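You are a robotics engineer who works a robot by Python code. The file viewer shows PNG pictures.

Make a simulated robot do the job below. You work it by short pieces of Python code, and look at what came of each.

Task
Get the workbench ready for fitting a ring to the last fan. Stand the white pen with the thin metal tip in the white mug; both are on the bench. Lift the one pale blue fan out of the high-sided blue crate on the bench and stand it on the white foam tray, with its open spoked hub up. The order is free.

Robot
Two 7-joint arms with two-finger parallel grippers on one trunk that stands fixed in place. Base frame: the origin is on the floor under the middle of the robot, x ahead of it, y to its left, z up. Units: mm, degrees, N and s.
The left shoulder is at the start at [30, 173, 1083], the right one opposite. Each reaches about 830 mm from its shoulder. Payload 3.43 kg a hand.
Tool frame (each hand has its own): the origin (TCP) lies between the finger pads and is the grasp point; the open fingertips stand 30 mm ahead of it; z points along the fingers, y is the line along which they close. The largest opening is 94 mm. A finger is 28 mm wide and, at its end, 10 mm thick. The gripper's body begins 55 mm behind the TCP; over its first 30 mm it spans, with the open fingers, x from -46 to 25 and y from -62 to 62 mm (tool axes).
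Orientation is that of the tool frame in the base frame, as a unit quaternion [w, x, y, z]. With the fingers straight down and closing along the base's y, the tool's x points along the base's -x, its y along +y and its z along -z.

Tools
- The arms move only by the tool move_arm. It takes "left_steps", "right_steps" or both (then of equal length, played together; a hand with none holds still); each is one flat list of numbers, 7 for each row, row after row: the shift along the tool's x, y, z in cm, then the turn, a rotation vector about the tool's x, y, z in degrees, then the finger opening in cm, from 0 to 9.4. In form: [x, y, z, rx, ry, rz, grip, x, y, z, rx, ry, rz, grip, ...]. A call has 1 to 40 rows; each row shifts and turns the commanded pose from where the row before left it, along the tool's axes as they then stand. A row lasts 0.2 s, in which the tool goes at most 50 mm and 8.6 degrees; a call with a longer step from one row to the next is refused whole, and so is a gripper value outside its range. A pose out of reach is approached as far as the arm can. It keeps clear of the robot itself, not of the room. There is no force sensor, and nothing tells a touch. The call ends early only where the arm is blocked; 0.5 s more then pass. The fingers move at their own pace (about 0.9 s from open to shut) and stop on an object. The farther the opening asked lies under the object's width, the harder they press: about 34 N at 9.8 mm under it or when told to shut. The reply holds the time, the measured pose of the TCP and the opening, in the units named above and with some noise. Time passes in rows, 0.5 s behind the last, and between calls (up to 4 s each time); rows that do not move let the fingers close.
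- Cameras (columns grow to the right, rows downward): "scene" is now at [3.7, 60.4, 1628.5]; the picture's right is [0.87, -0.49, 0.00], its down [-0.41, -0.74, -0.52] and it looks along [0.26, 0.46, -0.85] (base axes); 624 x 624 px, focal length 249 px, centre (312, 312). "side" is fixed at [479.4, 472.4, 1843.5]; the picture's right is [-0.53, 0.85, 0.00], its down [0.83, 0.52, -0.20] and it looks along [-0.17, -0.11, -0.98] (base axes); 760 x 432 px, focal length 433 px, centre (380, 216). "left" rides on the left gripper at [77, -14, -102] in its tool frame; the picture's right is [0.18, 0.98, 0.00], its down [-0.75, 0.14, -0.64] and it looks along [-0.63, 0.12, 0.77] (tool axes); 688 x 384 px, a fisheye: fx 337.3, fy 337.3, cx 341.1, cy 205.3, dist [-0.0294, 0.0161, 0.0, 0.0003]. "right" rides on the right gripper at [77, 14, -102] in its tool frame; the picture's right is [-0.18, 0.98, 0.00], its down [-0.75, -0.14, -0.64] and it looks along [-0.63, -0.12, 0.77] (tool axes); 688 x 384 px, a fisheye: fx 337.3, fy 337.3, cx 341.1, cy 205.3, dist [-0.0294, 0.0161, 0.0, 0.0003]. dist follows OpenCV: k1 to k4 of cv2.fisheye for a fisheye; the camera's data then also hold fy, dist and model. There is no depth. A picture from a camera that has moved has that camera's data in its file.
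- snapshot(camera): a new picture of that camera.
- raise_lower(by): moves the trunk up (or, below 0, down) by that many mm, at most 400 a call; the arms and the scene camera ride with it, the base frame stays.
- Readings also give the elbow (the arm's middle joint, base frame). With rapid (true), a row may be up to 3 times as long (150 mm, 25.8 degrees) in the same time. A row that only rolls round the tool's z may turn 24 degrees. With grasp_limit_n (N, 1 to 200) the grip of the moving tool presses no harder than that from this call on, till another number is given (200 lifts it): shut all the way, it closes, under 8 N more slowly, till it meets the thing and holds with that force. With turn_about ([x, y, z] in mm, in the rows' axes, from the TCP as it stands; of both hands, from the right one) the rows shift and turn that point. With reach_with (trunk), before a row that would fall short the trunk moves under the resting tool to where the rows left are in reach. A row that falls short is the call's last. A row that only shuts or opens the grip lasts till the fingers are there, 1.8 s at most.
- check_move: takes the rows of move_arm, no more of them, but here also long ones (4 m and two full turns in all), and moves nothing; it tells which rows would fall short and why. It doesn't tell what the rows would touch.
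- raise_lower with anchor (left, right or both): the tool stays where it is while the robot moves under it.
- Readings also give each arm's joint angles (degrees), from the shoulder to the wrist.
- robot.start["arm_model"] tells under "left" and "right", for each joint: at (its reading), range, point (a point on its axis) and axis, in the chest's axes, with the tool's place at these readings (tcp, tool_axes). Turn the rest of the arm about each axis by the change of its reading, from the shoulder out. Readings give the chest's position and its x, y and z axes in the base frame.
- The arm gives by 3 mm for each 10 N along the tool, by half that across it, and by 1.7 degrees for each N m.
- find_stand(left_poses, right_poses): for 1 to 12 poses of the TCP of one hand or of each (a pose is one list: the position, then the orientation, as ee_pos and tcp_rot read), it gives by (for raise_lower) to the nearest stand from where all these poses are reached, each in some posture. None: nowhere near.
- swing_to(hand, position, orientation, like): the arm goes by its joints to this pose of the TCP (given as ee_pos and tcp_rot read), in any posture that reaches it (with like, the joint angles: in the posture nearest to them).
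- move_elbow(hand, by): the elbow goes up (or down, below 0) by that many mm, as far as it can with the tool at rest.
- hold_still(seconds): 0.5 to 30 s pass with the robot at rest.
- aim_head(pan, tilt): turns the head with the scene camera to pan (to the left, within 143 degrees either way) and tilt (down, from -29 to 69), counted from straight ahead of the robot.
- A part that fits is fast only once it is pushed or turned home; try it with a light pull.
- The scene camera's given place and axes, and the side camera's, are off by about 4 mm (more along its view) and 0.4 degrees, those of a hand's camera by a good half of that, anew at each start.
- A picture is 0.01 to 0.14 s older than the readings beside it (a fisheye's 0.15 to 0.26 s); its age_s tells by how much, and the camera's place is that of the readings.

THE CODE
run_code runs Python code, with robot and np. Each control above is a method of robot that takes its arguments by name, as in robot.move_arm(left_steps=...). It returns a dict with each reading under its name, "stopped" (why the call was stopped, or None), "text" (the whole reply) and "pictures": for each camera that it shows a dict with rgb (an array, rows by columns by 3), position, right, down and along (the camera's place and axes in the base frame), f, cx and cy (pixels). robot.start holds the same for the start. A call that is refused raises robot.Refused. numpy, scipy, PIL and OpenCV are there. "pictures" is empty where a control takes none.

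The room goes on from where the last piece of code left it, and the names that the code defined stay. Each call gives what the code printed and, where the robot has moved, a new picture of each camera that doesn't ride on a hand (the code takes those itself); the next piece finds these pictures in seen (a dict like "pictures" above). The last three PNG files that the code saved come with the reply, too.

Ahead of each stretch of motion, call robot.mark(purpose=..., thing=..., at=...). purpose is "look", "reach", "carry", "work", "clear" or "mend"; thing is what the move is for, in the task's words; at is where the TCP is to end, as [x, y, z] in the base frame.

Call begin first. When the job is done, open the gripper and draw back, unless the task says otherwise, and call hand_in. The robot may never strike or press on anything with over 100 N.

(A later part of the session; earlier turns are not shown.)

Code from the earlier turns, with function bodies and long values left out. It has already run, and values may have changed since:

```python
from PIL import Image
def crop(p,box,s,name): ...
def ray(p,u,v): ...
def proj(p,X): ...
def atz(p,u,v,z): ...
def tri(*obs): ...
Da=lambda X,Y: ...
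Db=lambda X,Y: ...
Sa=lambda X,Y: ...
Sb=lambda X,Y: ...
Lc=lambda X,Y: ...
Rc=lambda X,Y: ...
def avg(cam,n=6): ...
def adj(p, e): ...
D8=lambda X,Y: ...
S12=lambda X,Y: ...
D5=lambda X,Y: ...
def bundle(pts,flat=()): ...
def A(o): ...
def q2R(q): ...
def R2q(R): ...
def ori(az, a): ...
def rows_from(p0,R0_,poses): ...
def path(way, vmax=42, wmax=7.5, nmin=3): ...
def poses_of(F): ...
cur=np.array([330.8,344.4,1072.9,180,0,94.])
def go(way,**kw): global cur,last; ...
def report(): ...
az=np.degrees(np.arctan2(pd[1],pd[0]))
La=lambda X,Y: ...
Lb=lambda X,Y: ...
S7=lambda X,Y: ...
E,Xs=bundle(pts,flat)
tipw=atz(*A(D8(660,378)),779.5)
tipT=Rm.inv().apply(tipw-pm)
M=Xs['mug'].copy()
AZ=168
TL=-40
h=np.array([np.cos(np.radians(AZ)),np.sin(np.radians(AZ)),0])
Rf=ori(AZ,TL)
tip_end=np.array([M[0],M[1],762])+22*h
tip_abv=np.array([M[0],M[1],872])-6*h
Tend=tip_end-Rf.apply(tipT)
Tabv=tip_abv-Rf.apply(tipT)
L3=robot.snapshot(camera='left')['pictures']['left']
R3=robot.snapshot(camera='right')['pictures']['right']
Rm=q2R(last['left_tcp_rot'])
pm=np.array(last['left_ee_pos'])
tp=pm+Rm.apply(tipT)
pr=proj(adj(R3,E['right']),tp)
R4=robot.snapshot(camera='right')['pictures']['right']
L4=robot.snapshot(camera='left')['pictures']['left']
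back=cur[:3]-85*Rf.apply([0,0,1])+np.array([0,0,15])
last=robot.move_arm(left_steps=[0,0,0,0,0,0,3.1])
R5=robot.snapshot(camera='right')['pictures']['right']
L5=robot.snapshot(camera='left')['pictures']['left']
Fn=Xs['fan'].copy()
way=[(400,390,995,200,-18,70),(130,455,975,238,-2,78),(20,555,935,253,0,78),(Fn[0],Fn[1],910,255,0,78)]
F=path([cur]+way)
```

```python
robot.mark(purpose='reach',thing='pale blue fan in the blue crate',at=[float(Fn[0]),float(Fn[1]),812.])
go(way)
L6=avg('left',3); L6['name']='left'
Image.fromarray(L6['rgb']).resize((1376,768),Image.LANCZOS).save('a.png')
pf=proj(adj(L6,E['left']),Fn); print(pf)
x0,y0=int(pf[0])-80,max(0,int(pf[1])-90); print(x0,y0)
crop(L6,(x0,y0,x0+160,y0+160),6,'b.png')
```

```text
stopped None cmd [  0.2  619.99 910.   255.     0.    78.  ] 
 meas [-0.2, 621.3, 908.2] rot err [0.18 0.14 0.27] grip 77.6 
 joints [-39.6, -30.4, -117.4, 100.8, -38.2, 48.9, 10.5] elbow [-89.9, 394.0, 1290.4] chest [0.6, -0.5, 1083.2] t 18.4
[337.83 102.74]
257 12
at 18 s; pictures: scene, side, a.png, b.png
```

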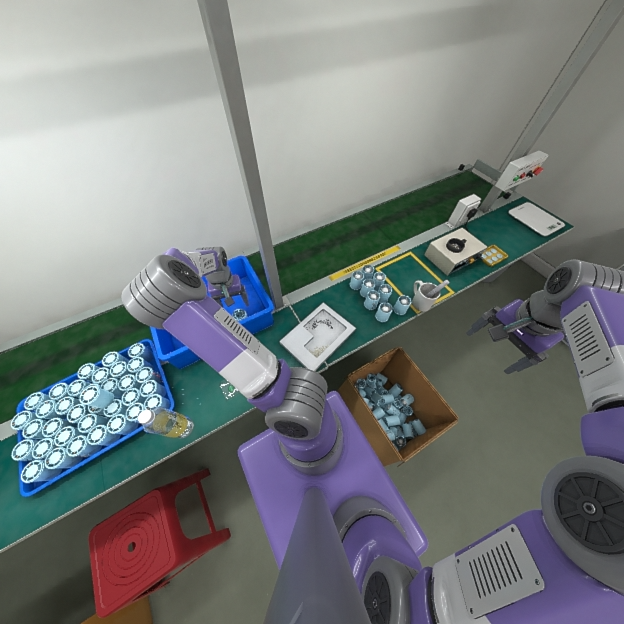

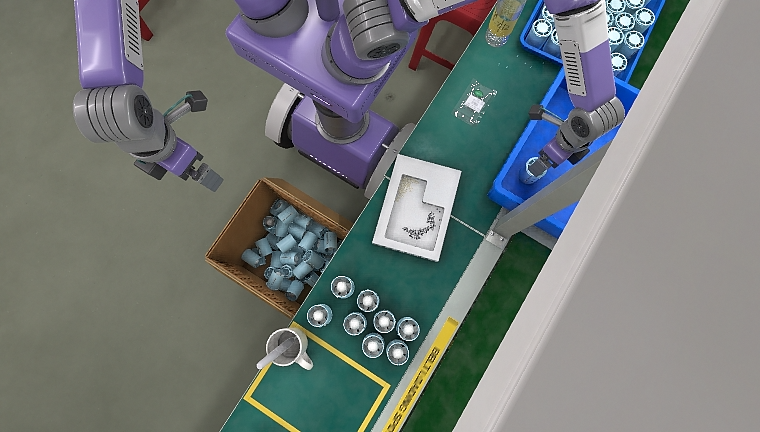

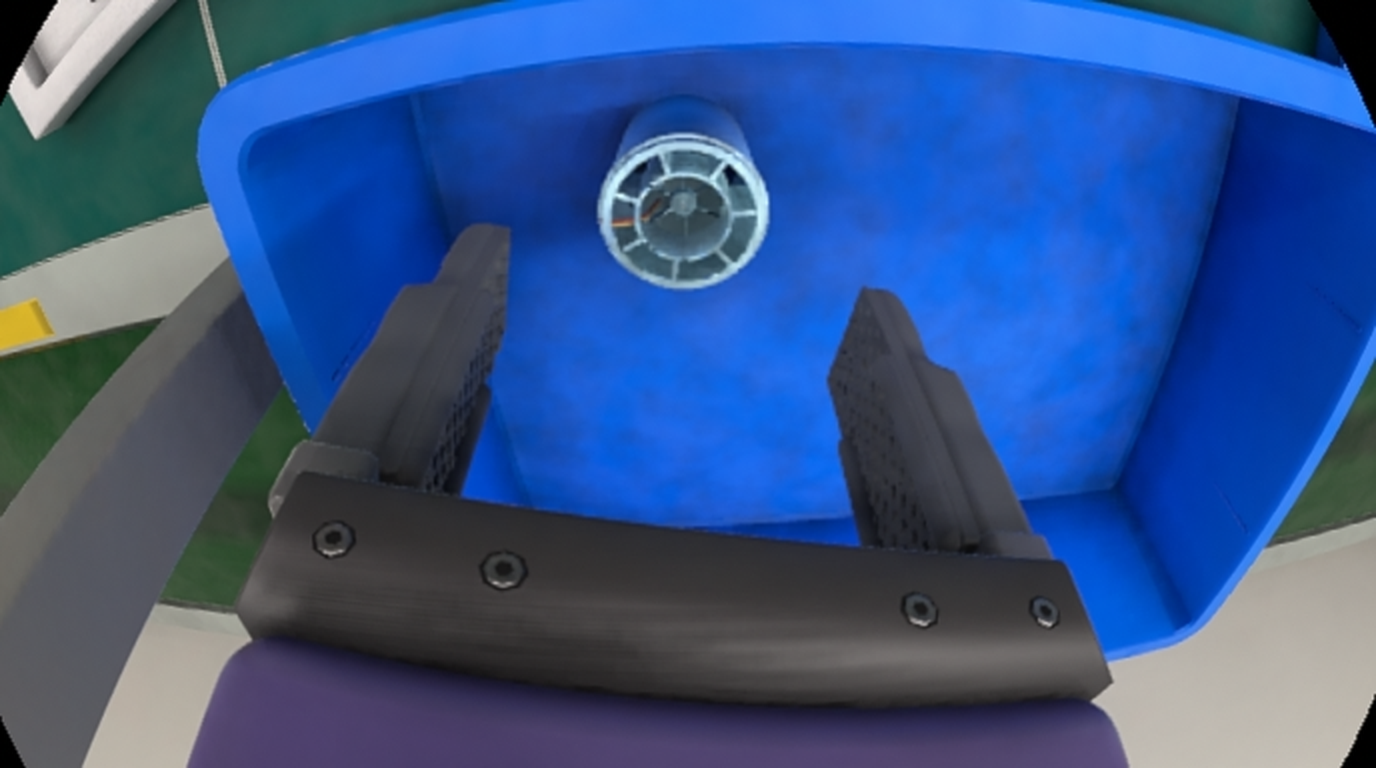

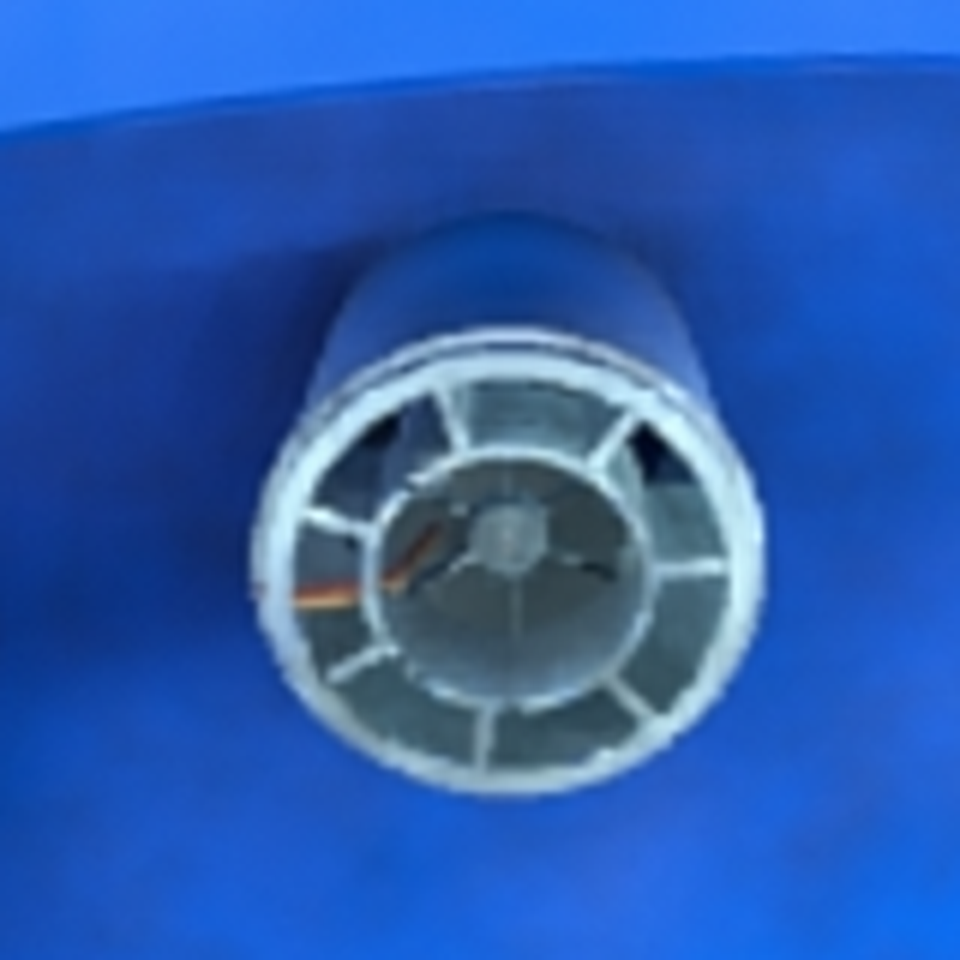

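```python
Lf=lambda X,Y:(L6,257+X/6,12+Y/6)
print(L6['position'])
print(tri(A(Lf(510,574)),A(D5(334,636)),A(S7(730,488))))
for z in (812,815,818.5,822):
    a,b,c,d=[atz(*A(Lf(*q)),z) for q in ((252,570),(768,560),(510,348),(510,797))]
    cen=atz(*A(Lf(510,576)),z)
    o,dd=ray(*A(Lf(510,212)))
    dirh=dd[:2]/np.linalg.norm(dd[:2]); t=((cen[:2]-o[:2])@dirh-25.5)/np.linalg.norm(dd[:2])
    print(z,cen,'width',np.linalg.norm(a-b),np.linalg.norm(c-d),'base z',(o+dd*t)[2])
for q in ((250,140),(700,44),(1240,99),(215,95),(1190,620)): print(atz(*A((L6,q[0]/2,q[1]/2)),866))
print('c2',proj(adj(L6,E['left']),Xs['c2'])*2,'seen (38,138)')
```

```text
[  -7.   543.7 1011. ]
(array([ -0.8, 621.6, 817.5]), [2.6, 1.4, 1.4])
812 [ -1.89 626.5  812.  ] width 55.02678827442884 53.098133500680156 base z 745.0658896549604
815 [ -1.98 625.23 815.  ] width 54.20384881620804 52.304037559669254 base z 750.7853380243512
818.5 [ -2.08 623.75 818.5 ] width 53.24375278161708 51.37759229515671 base z 757.4580277886405
822 [ -2.19 622.28 822.  ] width 52.28365674702613 50.45114703064406 base z 764.1307175529297
[103.03 565.65 866.  ]
[-10.07 563.   866.  ]
[-157.14  565.65  866.  ]
[110.   550.98 866.  ]
[-273.46  838.78  866.  ]
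c2 [ 29.82 137.96] seen (38,138)
at 18 s; pictures: none, as the robot has not moved
```

```python
Fg=np.array([-1.0,622.0,810.])
robot.mark(purpose='reach',thing='pale blue fan in the blue crate',at=[float(v) for v in Fg])
go([(*Fg,255,0,74)],vmax=32)
L7=robot.snapshot(camera='left')['pictures']['left']; L7['name']='left'
Image.fromarray(L7['rgb']).resize((1376,768),Image.LANCZOS).save('a.png')
if last['stopped'] is None:
    last=robot.move_arm(left_steps=[0,0,0,0,0,0,0],grasp_limit_n=20); cur[5]=0; report()
L8=robot.snapshot(camera='left')['pictures']['left']; L8['name']='left'
Image.fromarray(L8['rgb']).resize((1376,768),Image.LANCZOS).save('b.png')
```

```text
stopped None cmd [ -1. 622. 810. 255.   0.  74.] 
 meas [-0.7, 623.2, 809.6] rot err [0.09 0.07 0.27] grip 74.9 
 joints [-50.0, -42.6, -128.1, 99.0, -51.8, 41.0, 19.5] elbow [-98.5, 434.7, 1225.6] chest [-1.3, 0.4, 1084.3] t 20.2
stopped None cmd [ -1. 622. 810. 255.   0.   0.] 
 meas [-0.8, 623.2, 809.7] rot err [0.18 0.14 0.27] grip 53.0 
 joints [-50.0, -42.5, -128.1, 99.0, -51.8, 41.0, 19.5] elbow [-98.5, 434.7, 1225.6] chest [-1.4, 0.5, 1084.3] t 21.6
at 22 s; pictures: scene, side, a.png, b.png
```

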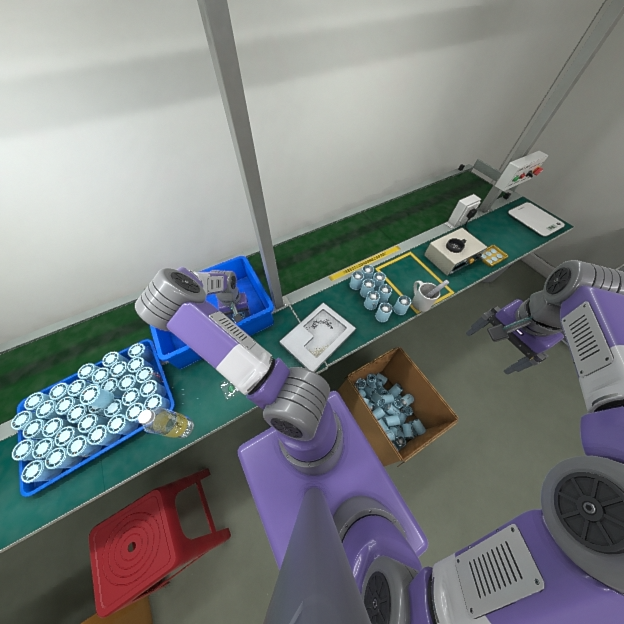

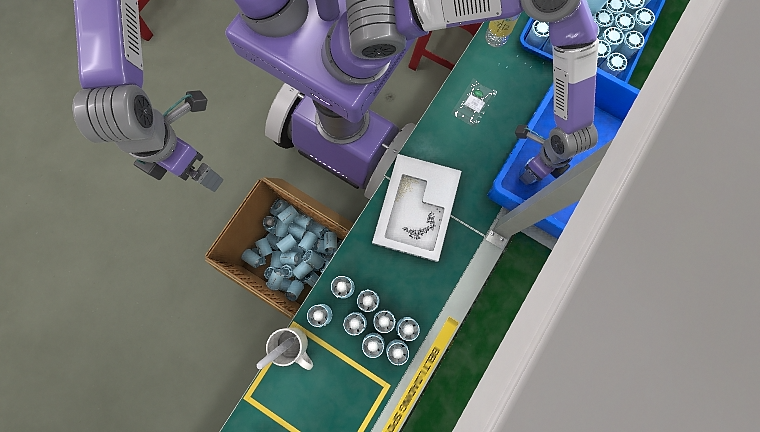

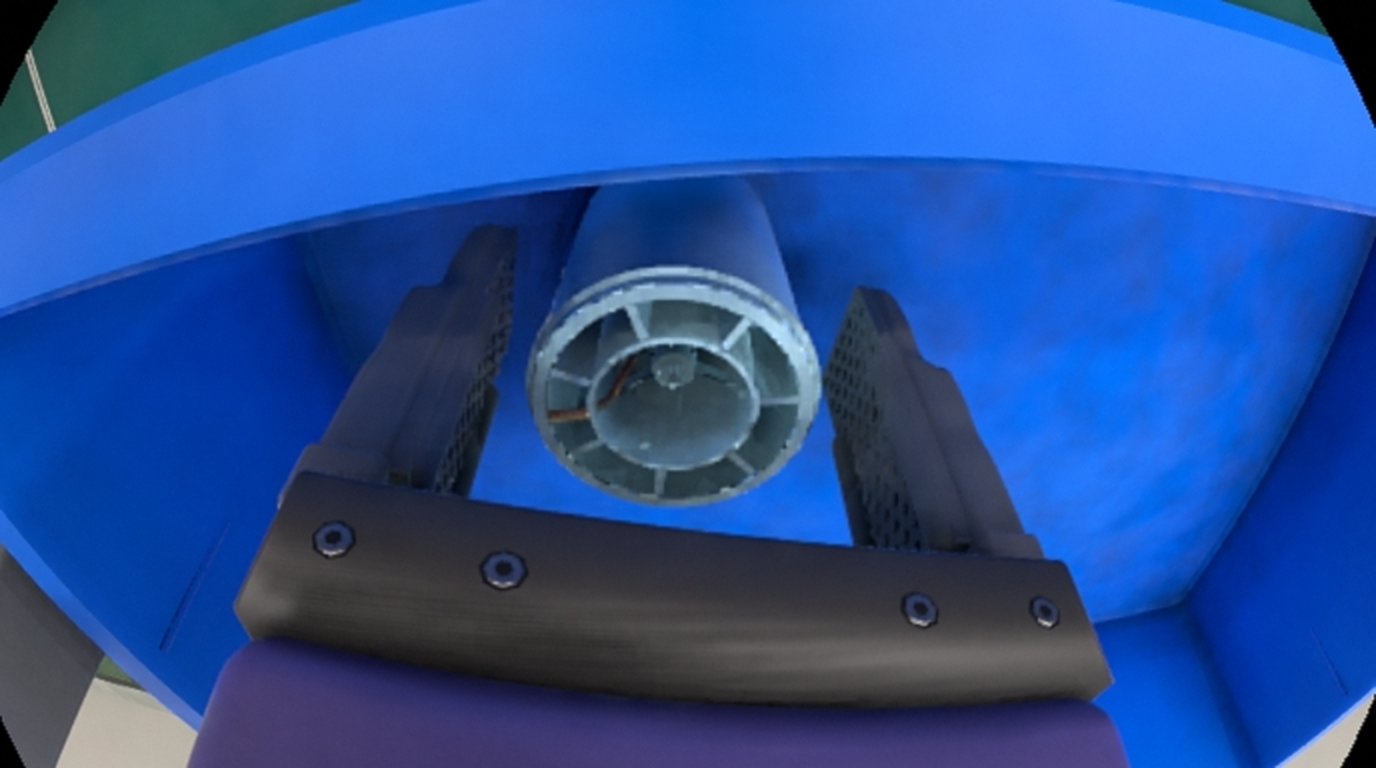

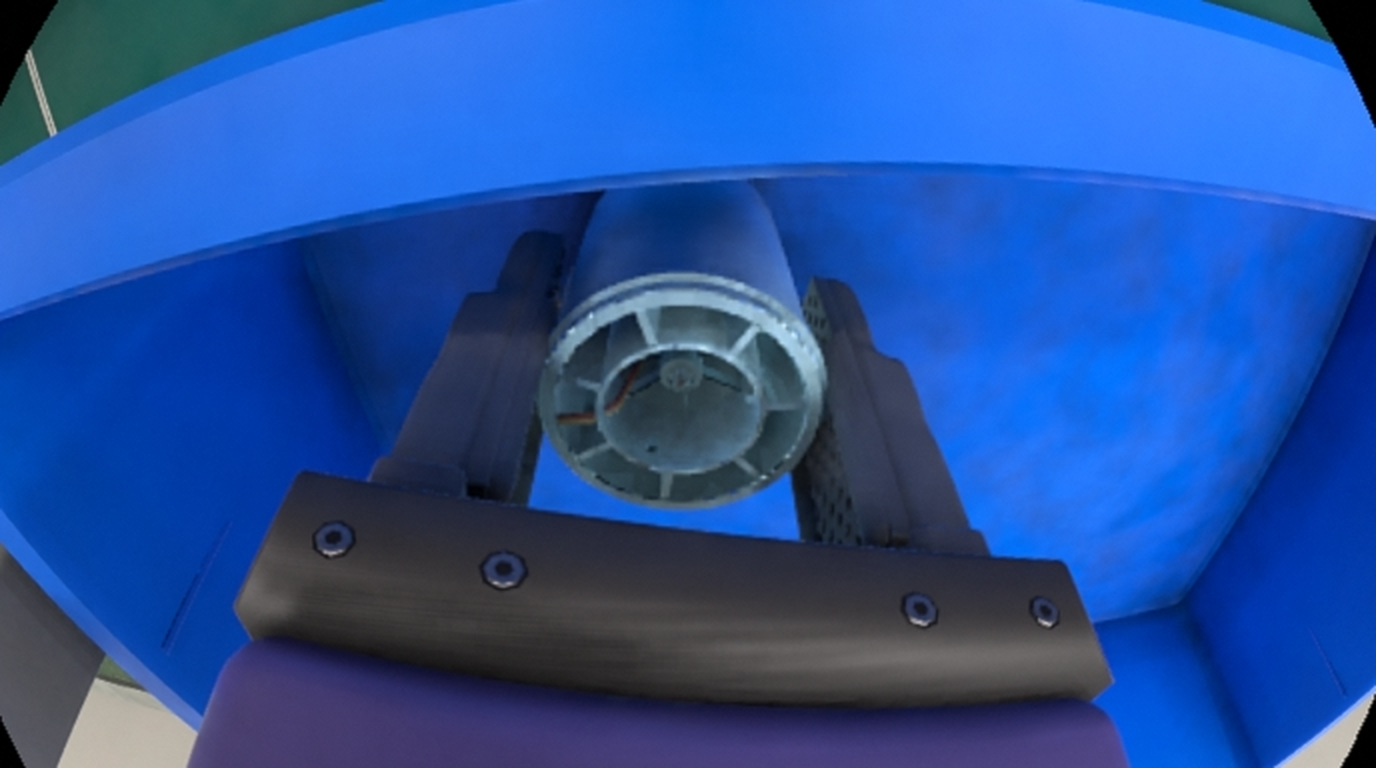

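```python
u=Xs['c1']-Xs['c4']; u[2]=0; u/=np.linalg.norm(u); v=np.array([-u[1],u[0],0])
spot=Xs['c4']+48*u+130*v; print(spot)
way=[(-1,622,895,255,0,0),(6,600,948,254,0,0),(72,512,950,250,0,0),(138,452,900,246,0,0),(spot[0],spot[1],848,245,0,0)]
F=path([cur]+way,vmax=36); print(F)
Fd=path([cur]+way,vmax=3)
over=[r[2]-56-866 for r in Fd if 545-27<r[1]<563+27 and r[0]<127+27]; print('least height over the rim',min(over))
c=robot.check_move(left_steps=rows_from(cur[:3],ori(*cur[3:5]),poses_of(F)+poses_of(np.array([(spot[0],spot[1],826,245,0,0)]))))['text']; print(c)
assert min(over)>12 and 'every row is in reach' in c
robot.mark(purpose='carry',thing='pale blue fan, to the white foam tray',at=[float(spot[0]),float(spot[1]),827.])
go(way,vmax=36)
L9=avg('left',3); L9['name']='left'
Image.fromarray(L9['rgb']).resize((1376,768),Image.LANCZOS).save('a.png')
crop(L9,(250,50,440,270),5,'b.png')
```

```text
[146.28 442.24 770.57]
[[ -1.   622.   821.37 255.     0.     0.  ]
 [ -1.   622.   845.47 255.     0.     0.  ]
 [ -1.   622.   879.91 255.     0.     0.  ]
 [ -0.2  619.15 914.07 254.87   0.     0.  ]
 [  4.16 605.14 944.9  254.23   0.     0.  ]
 [ 20.18 575.92 949.12 252.96   0.     0.  ]
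 [ 40.91 548.42 949.71 251.77   0.     0.  ]
 [ 63.01 522.02 949.97 250.53   0.     0.  ]
 [ 86.64 497.41 946.85 249.15   0.     0.  ]
 [110.28 476.45 933.36 247.81   0.     0.  ]
 [131.09 458.61 912.69 246.55   0.     0.  ]
 [142.61 446.87 882.87 245.53   0.     0.  ]
 [145.87 443.03 859.33 245.13   0.     0.  ]
 [146.28 442.24 848.   245.     0.     0.  ]]
least height over the rim 26.676967949922187
every row is in reach
stopped None cmd [146.28 442.24 848.   245.     0.     0.  ] 
 meas [148.3, 442.8, 845.4] rot err [-0.32  0.07 -0.09] grip 53.1 
 joints [26.5, 18.7, -43.6, 136.6, 23.4, 12.0, -23.5] elbow [131.4, 348.5, 1334.5] chest [1.1, -0.2, 1083.5] t 24.9
at 25 s; pictures: scene, side, a.png, b.png
```

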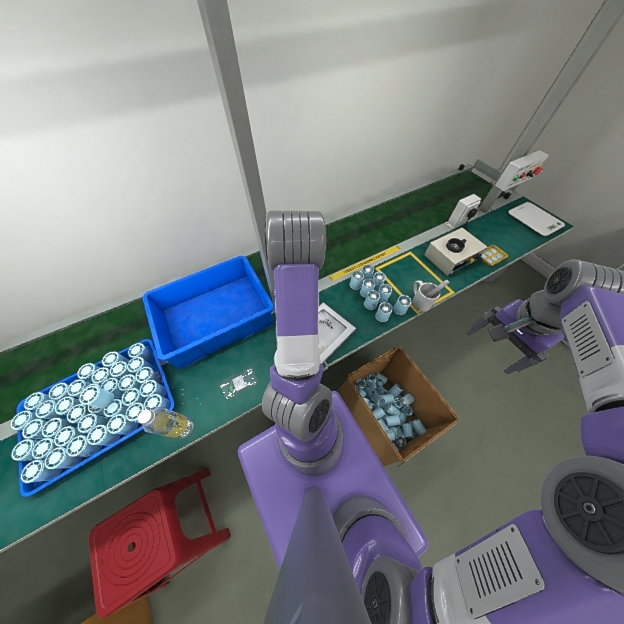

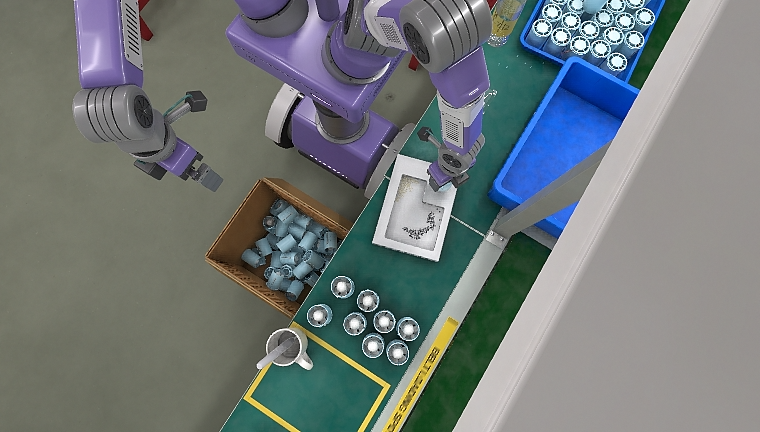

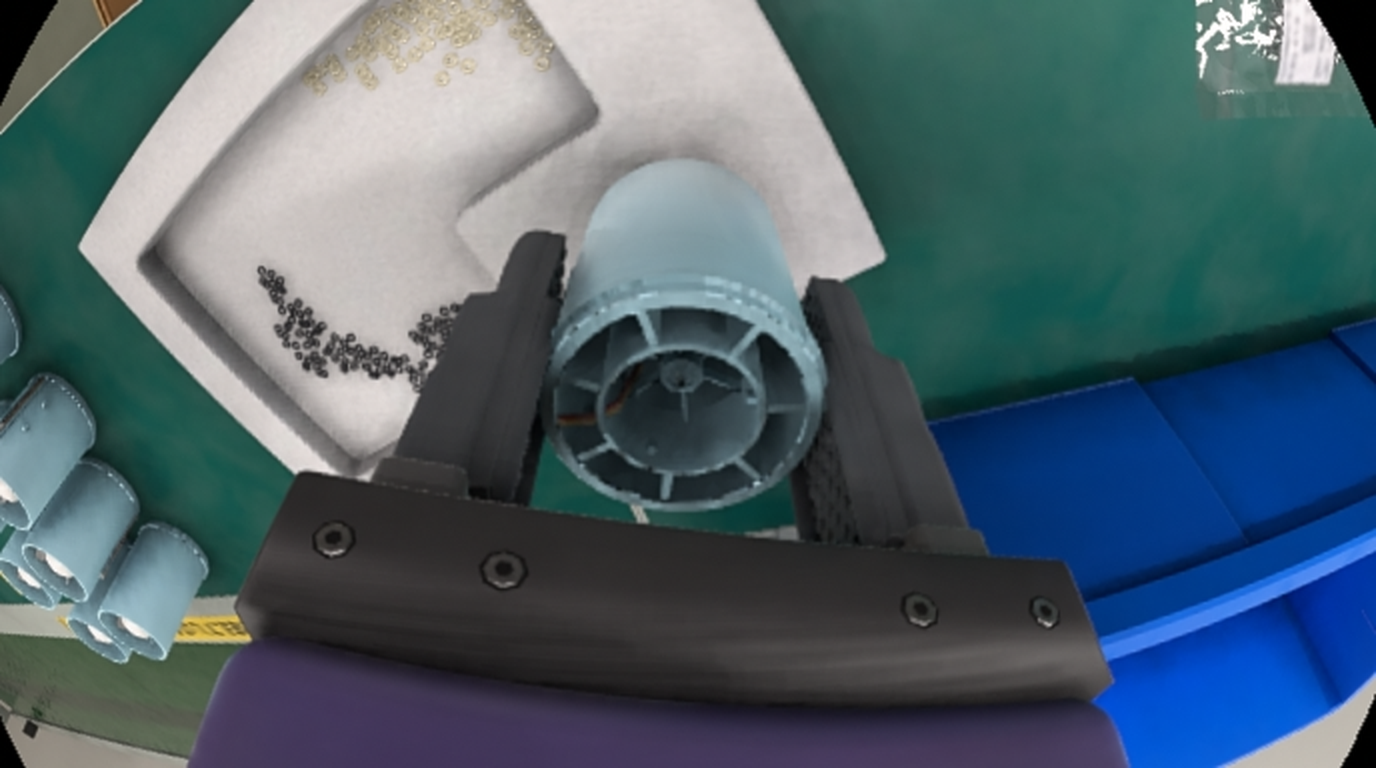

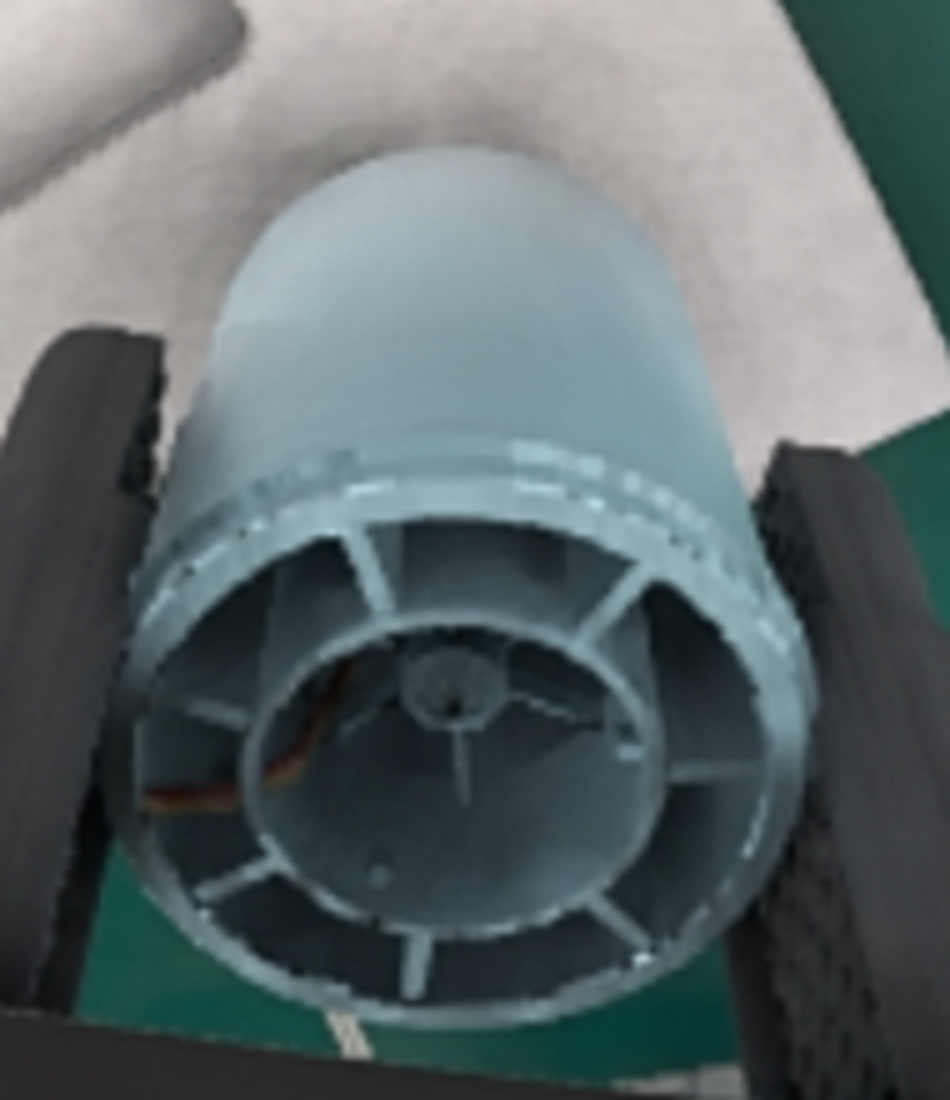

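```python
Lg=lambda X,Y:(L9,250+X/5,50+Y/5)
Rm=q2R(last['left_tcp_rot']); pm=np.array(last['left_ee_pos'])
def toolray(q):
    o,d=ray(*A(q)); return Rm.inv().apply(o-pm),Rm.inv().apply(d)
def circ(P):
    P=np.array(P)[:,:2]; s=np.linalg.lstsq(np.c_[2*P,np.ones(len(P))],(P**2).sum(1),rcond=None)[0]; return s[:2],np.sqrt(s[2]+s[:2]@s[:2])
def on(qs,z):
    out=[]
    for q in qs:
        o,d=toolray(Lg(*q)); out.append(o+d*(z-o[2])/d[2])
    return out
hub=[(242,780),(450,610),(665,770),(455,940),(300,660),(590,645),(600,893),(285,878)]
top=[(450,478),(450,1028),(200,940),(700,950),(805,740),(110,760),(250,520),(660,530)]
bot=[(445,146),(350,168),(270,225),(540,162),(620,212),(665,265),(232,285)]
for z in (-10,-8,-6): print(z,'hub',circ(on(hub,z)),'top',circ(on(top,z)))
for z in (50,53,56,59,62): print(z,'bottom',circ(on(bot,z)))
for n,q in dict(c3=(886,259),c1=(79,246),r5=(600,112),r4=(456,220)).items(): print(n,atz(*A((L9,q[0]/2,q[1]/2)),770.6),Xs.get(n))
```

```text
-10 hub (array([ 1.4 , -1.44]), np.float64(15.758916936692321)) top (array([ 1.39, -1.26]), np.float64(26.119838780820796))
-8 hub (array([-0.27, -1.13]), np.float64(16.092140554930875)) top (array([-0.27, -0.94]), np.float64(26.67214495905105))
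-6 hub (array([-1.93, -0.82]), np.float64(16.425364173169424)) top (array([-1.93, -0.63]), np.float64(27.22445113728131))
50 bottom (array([ 6.15, -2.46]), np.float64(23.823540127900777))
53 bottom (array([ 4.72, -2.2 ]), np.float64(24.285879874550417))
56 bottom (array([ 3.28, -1.93]), np.float64(24.748219621200047))
59 bottom (array([ 1.85, -1.67]), np.float64(25.210559367849676))
62 bottom (array([ 0.42, -1.4 ]), np.float64(25.67289911449932))
c3 [ 90.45 465.66 770.6 ] [ 89.2  467.94 770.59]
c1 [372.72 368.8  770.6 ] [369.6  371.1  770.67]
r5 [161.29 402.12 770.6 ] None
r4 [212.4  420.47 770.6 ] None
at 25 s; pictures: none, as the robot has not moved
```

```python
go([(spot[0],spot[1],826.5,245,0,0)],vmax=12)
L10=avg('left',3); L10['name']='left'
Image.fromarray(L10['rgb']).resize((1376,768),Image.LANCZOS).save('a.png')
crop(L10,(250,50,440,270),5,'b.png')
```

```text
stopped None cmd [146.28 442.24 826.5  245.     0.     0.  ] 
 meas [147.5, 443.3, 828.0] rot err [ 0.19  0.12 -0.09] grip 53.1 
 joints [35.5, 21.1, -34.8, 136.0, 27.1, 8.9, -27.5] elbow [135.5, 364.4, 1320.5] chest [0.6, -0.7, 1083.6] t 26.0
at 26 s; pictures: scene, side, a.png, b.png
```

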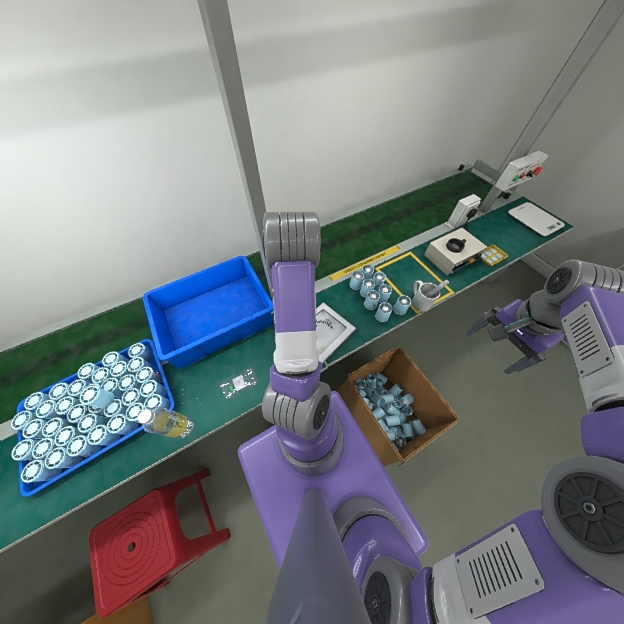

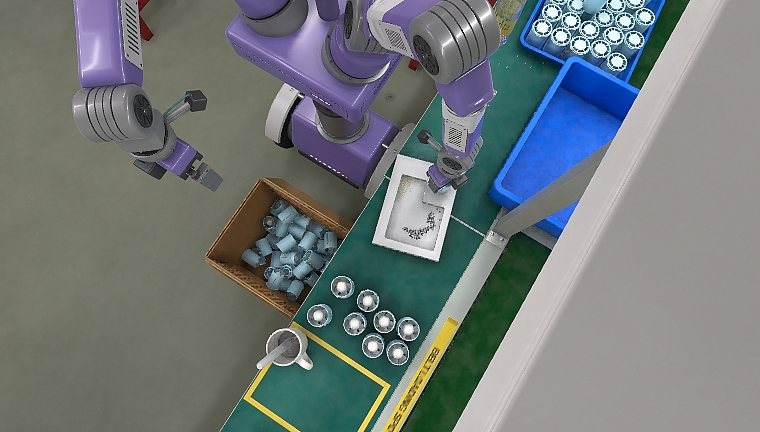

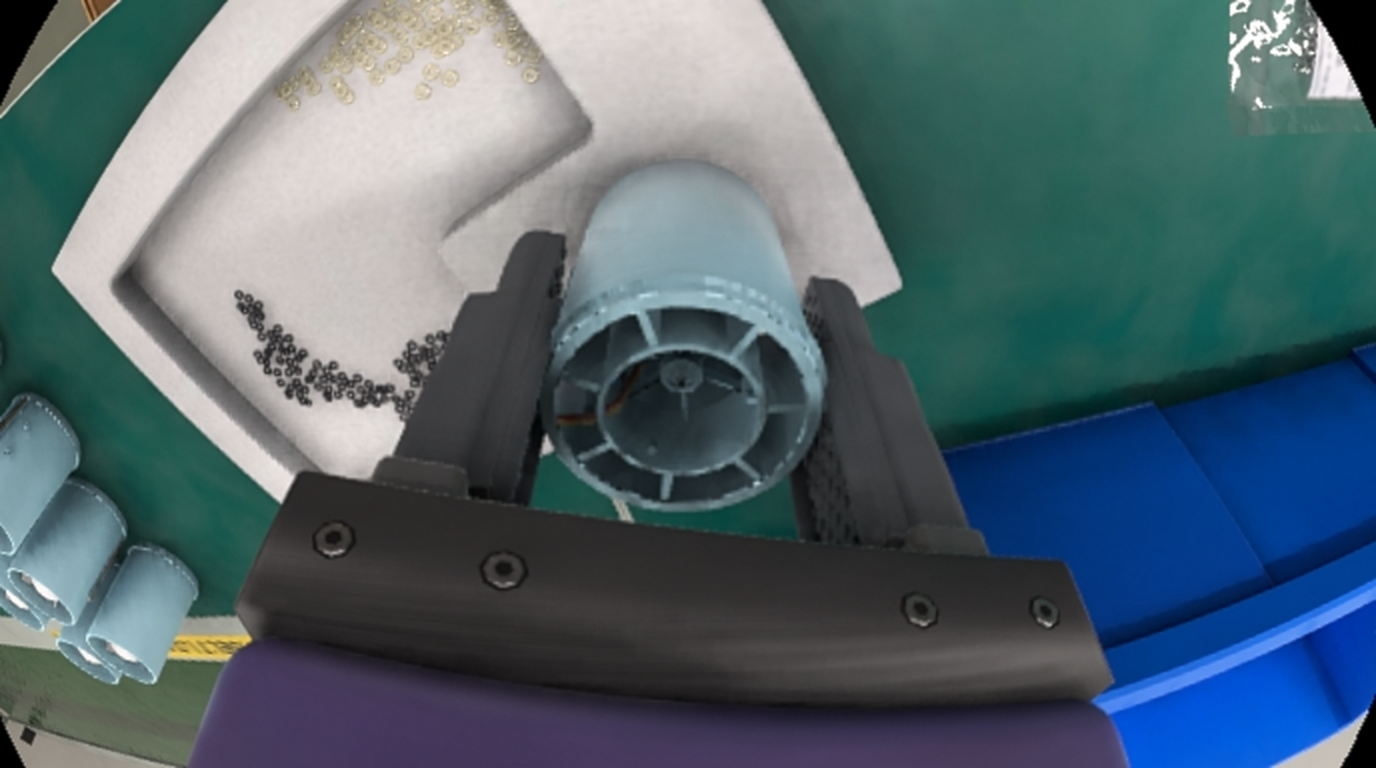

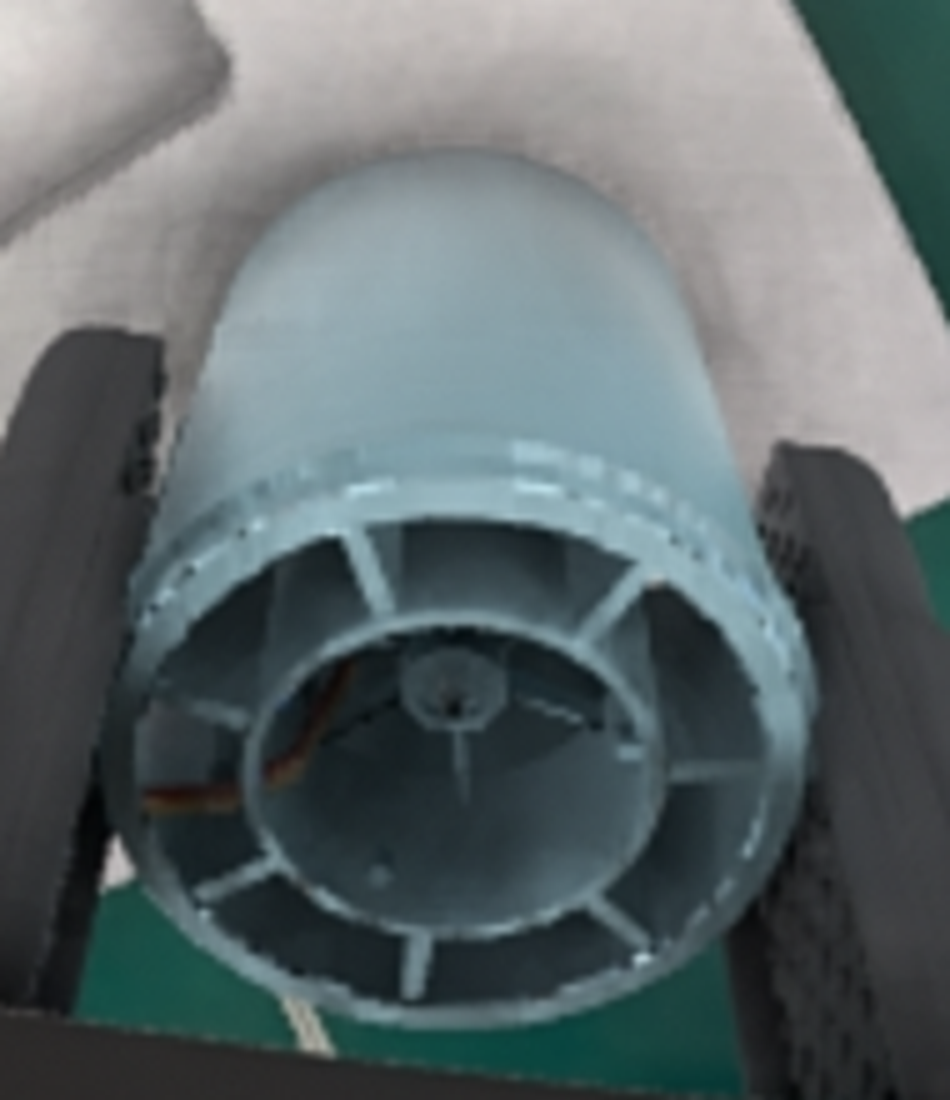

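```python
end=(215,385,1010)
robot.mark(purpose='clear',thing='pale blue fan on the white foam tray',at=[float(v) for v in end])
last=robot.move_arm(left_steps=[0,0,0,0,0,0,7.6]); cur[5]=76; report()
L11=robot.snapshot(camera='left')['pictures']['left']
go([(spot[0]+1,spot[1],900,245,0,84),(*end,240,0,94)],vmax=38)
L12=avg('left',3); L12['name']='left'
Image.fromarray(np.vstack([L11['rgb'],L12['rgb']])).resize((1032,1152),Image.LANCZOS).save('a.png')
D2=avg('side'); D2['name']='side'
crop(D2,(240,130,560,400),4,'b.png')
R6=avg('right',3); crop(R6,(470,0,688,250),4,'c.png')
```

```text
stopped None cmd [146.28 442.24 826.5  245.     0.    76.  ] 
 meas [147.2, 443.2, 825.7] rot err [ 0.13  0.22 -0.09] grip 75.6 
 joints [36.2, 21.3, -34.0, 136.0, 27.4, 8.6, -27.8] elbow [131.4, 366.6, 1325.5] chest [0.9, -0.3, 1083.4] t 26.9
stopped None cmd [ 215.  385. 1010.  240.    0.   94.] 
 meas [213.8, 385.5, 1010.6] rot err [-0.27  0.24 -0.  ] grip 93.6 
 joints [-11.0, -17.2, -42.1, 133.4, -36.2, 54.6, 49.2] elbow [-35.4, 315.7, 1367.9] chest [1.3, -0.3, 1082.6] t 29.0
at 29 s; pictures: scene, side, a.png, b.png, c.png
```

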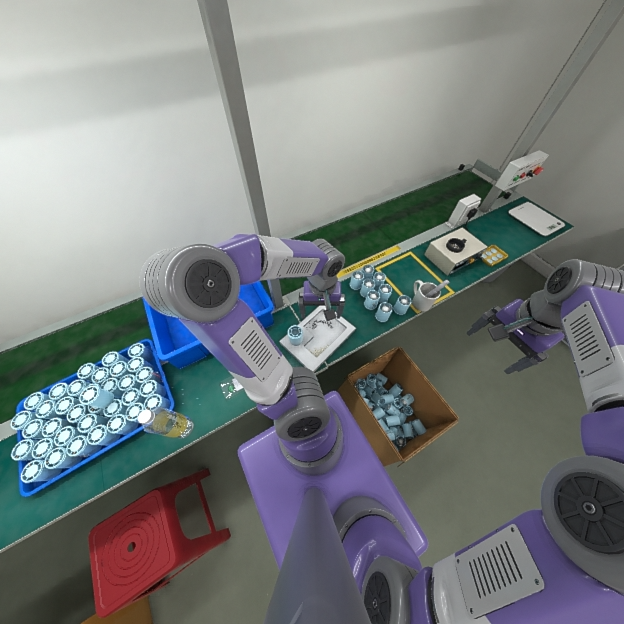

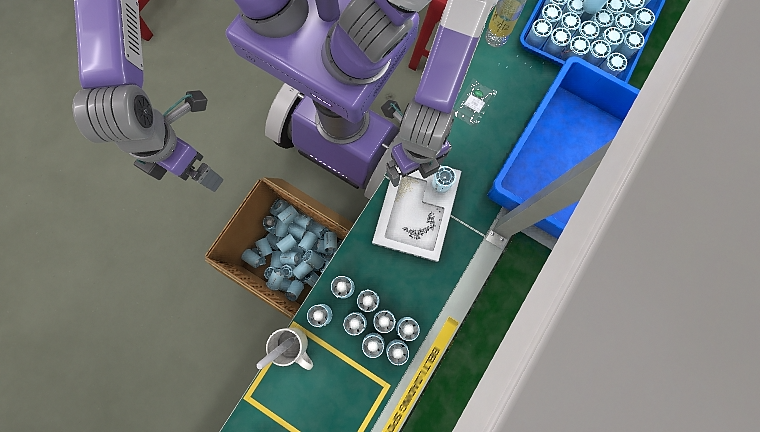

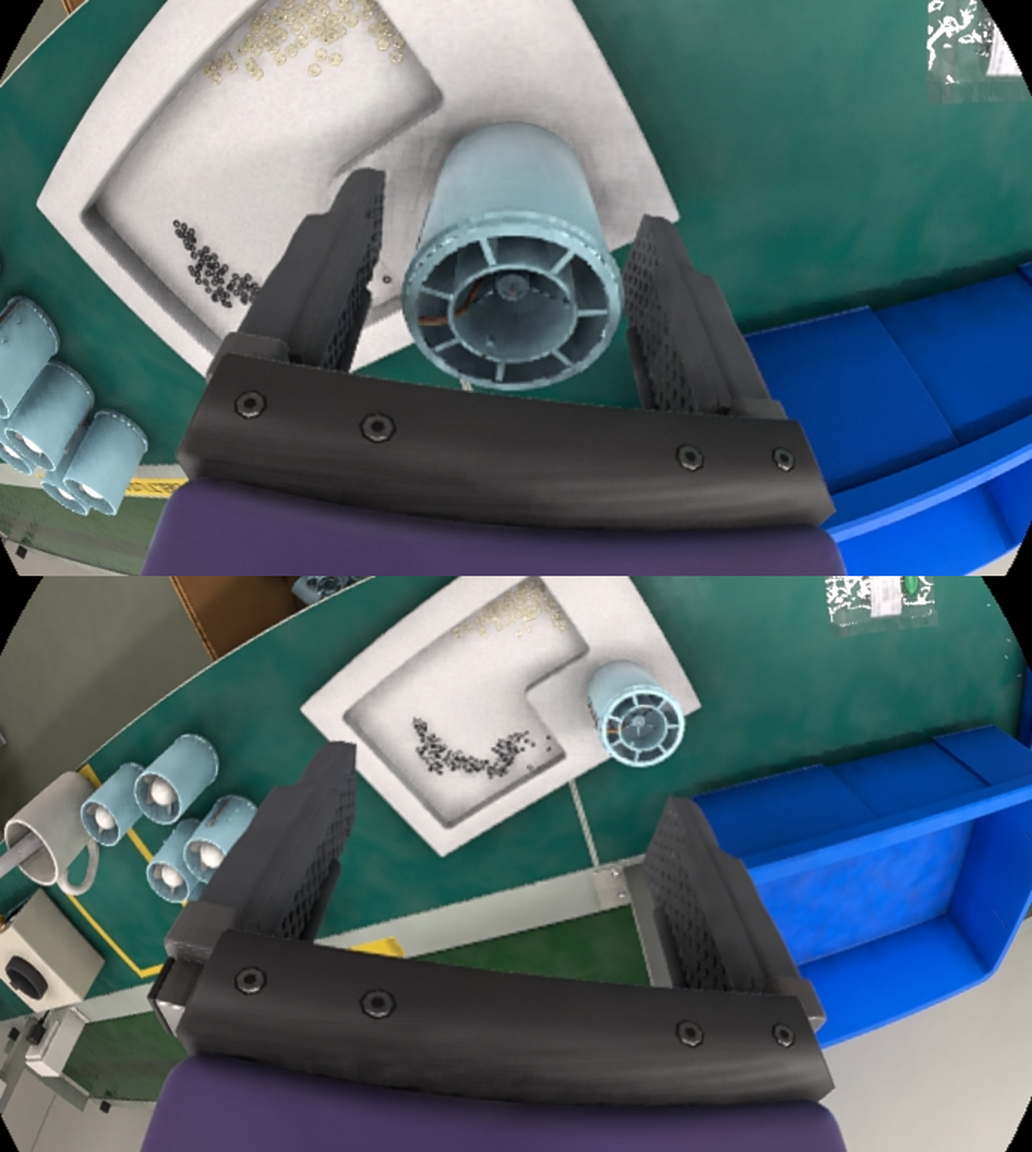

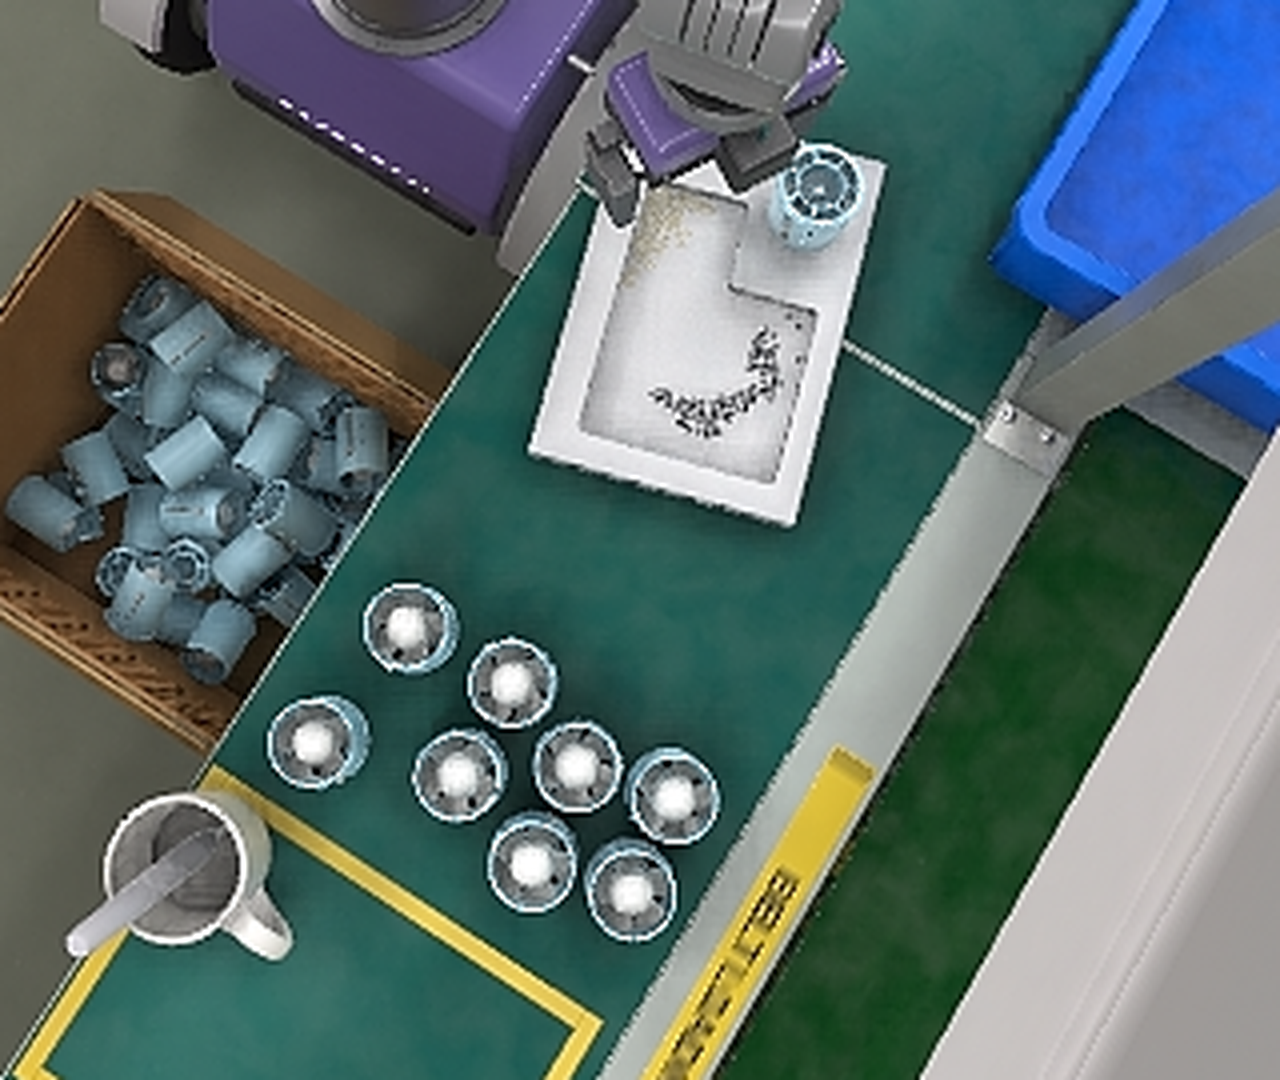

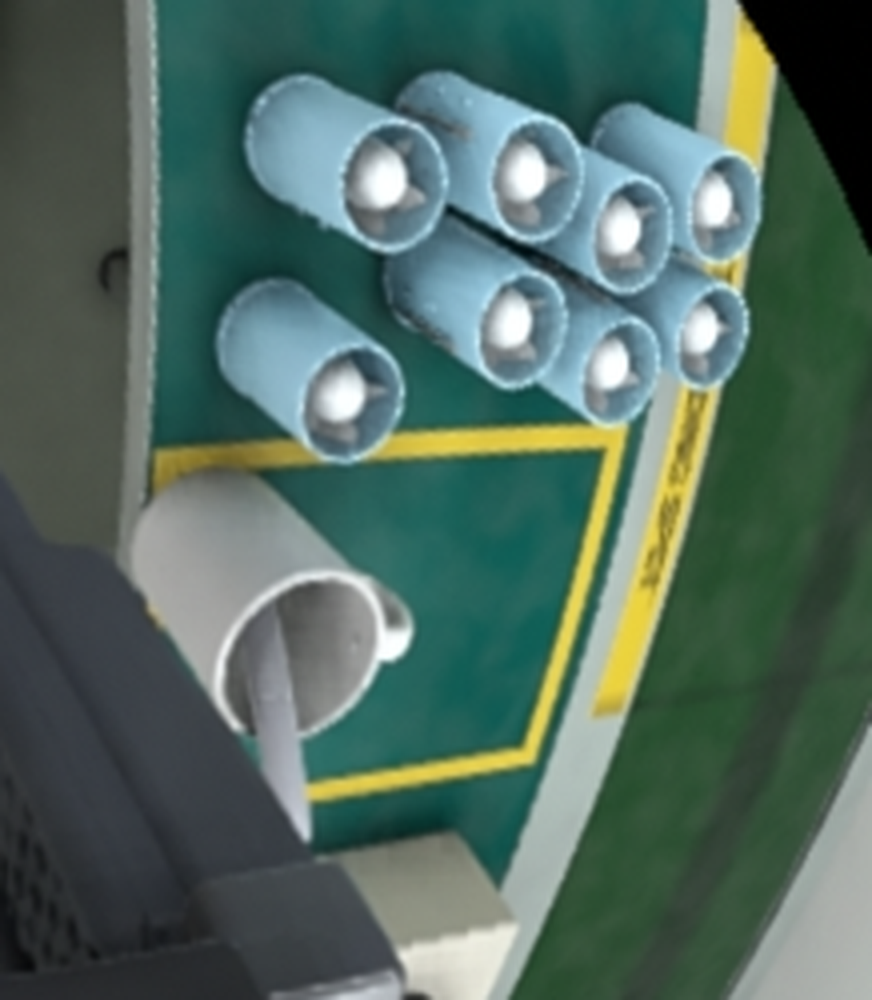

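Request:
hand_in()

```text
Handed in.
```

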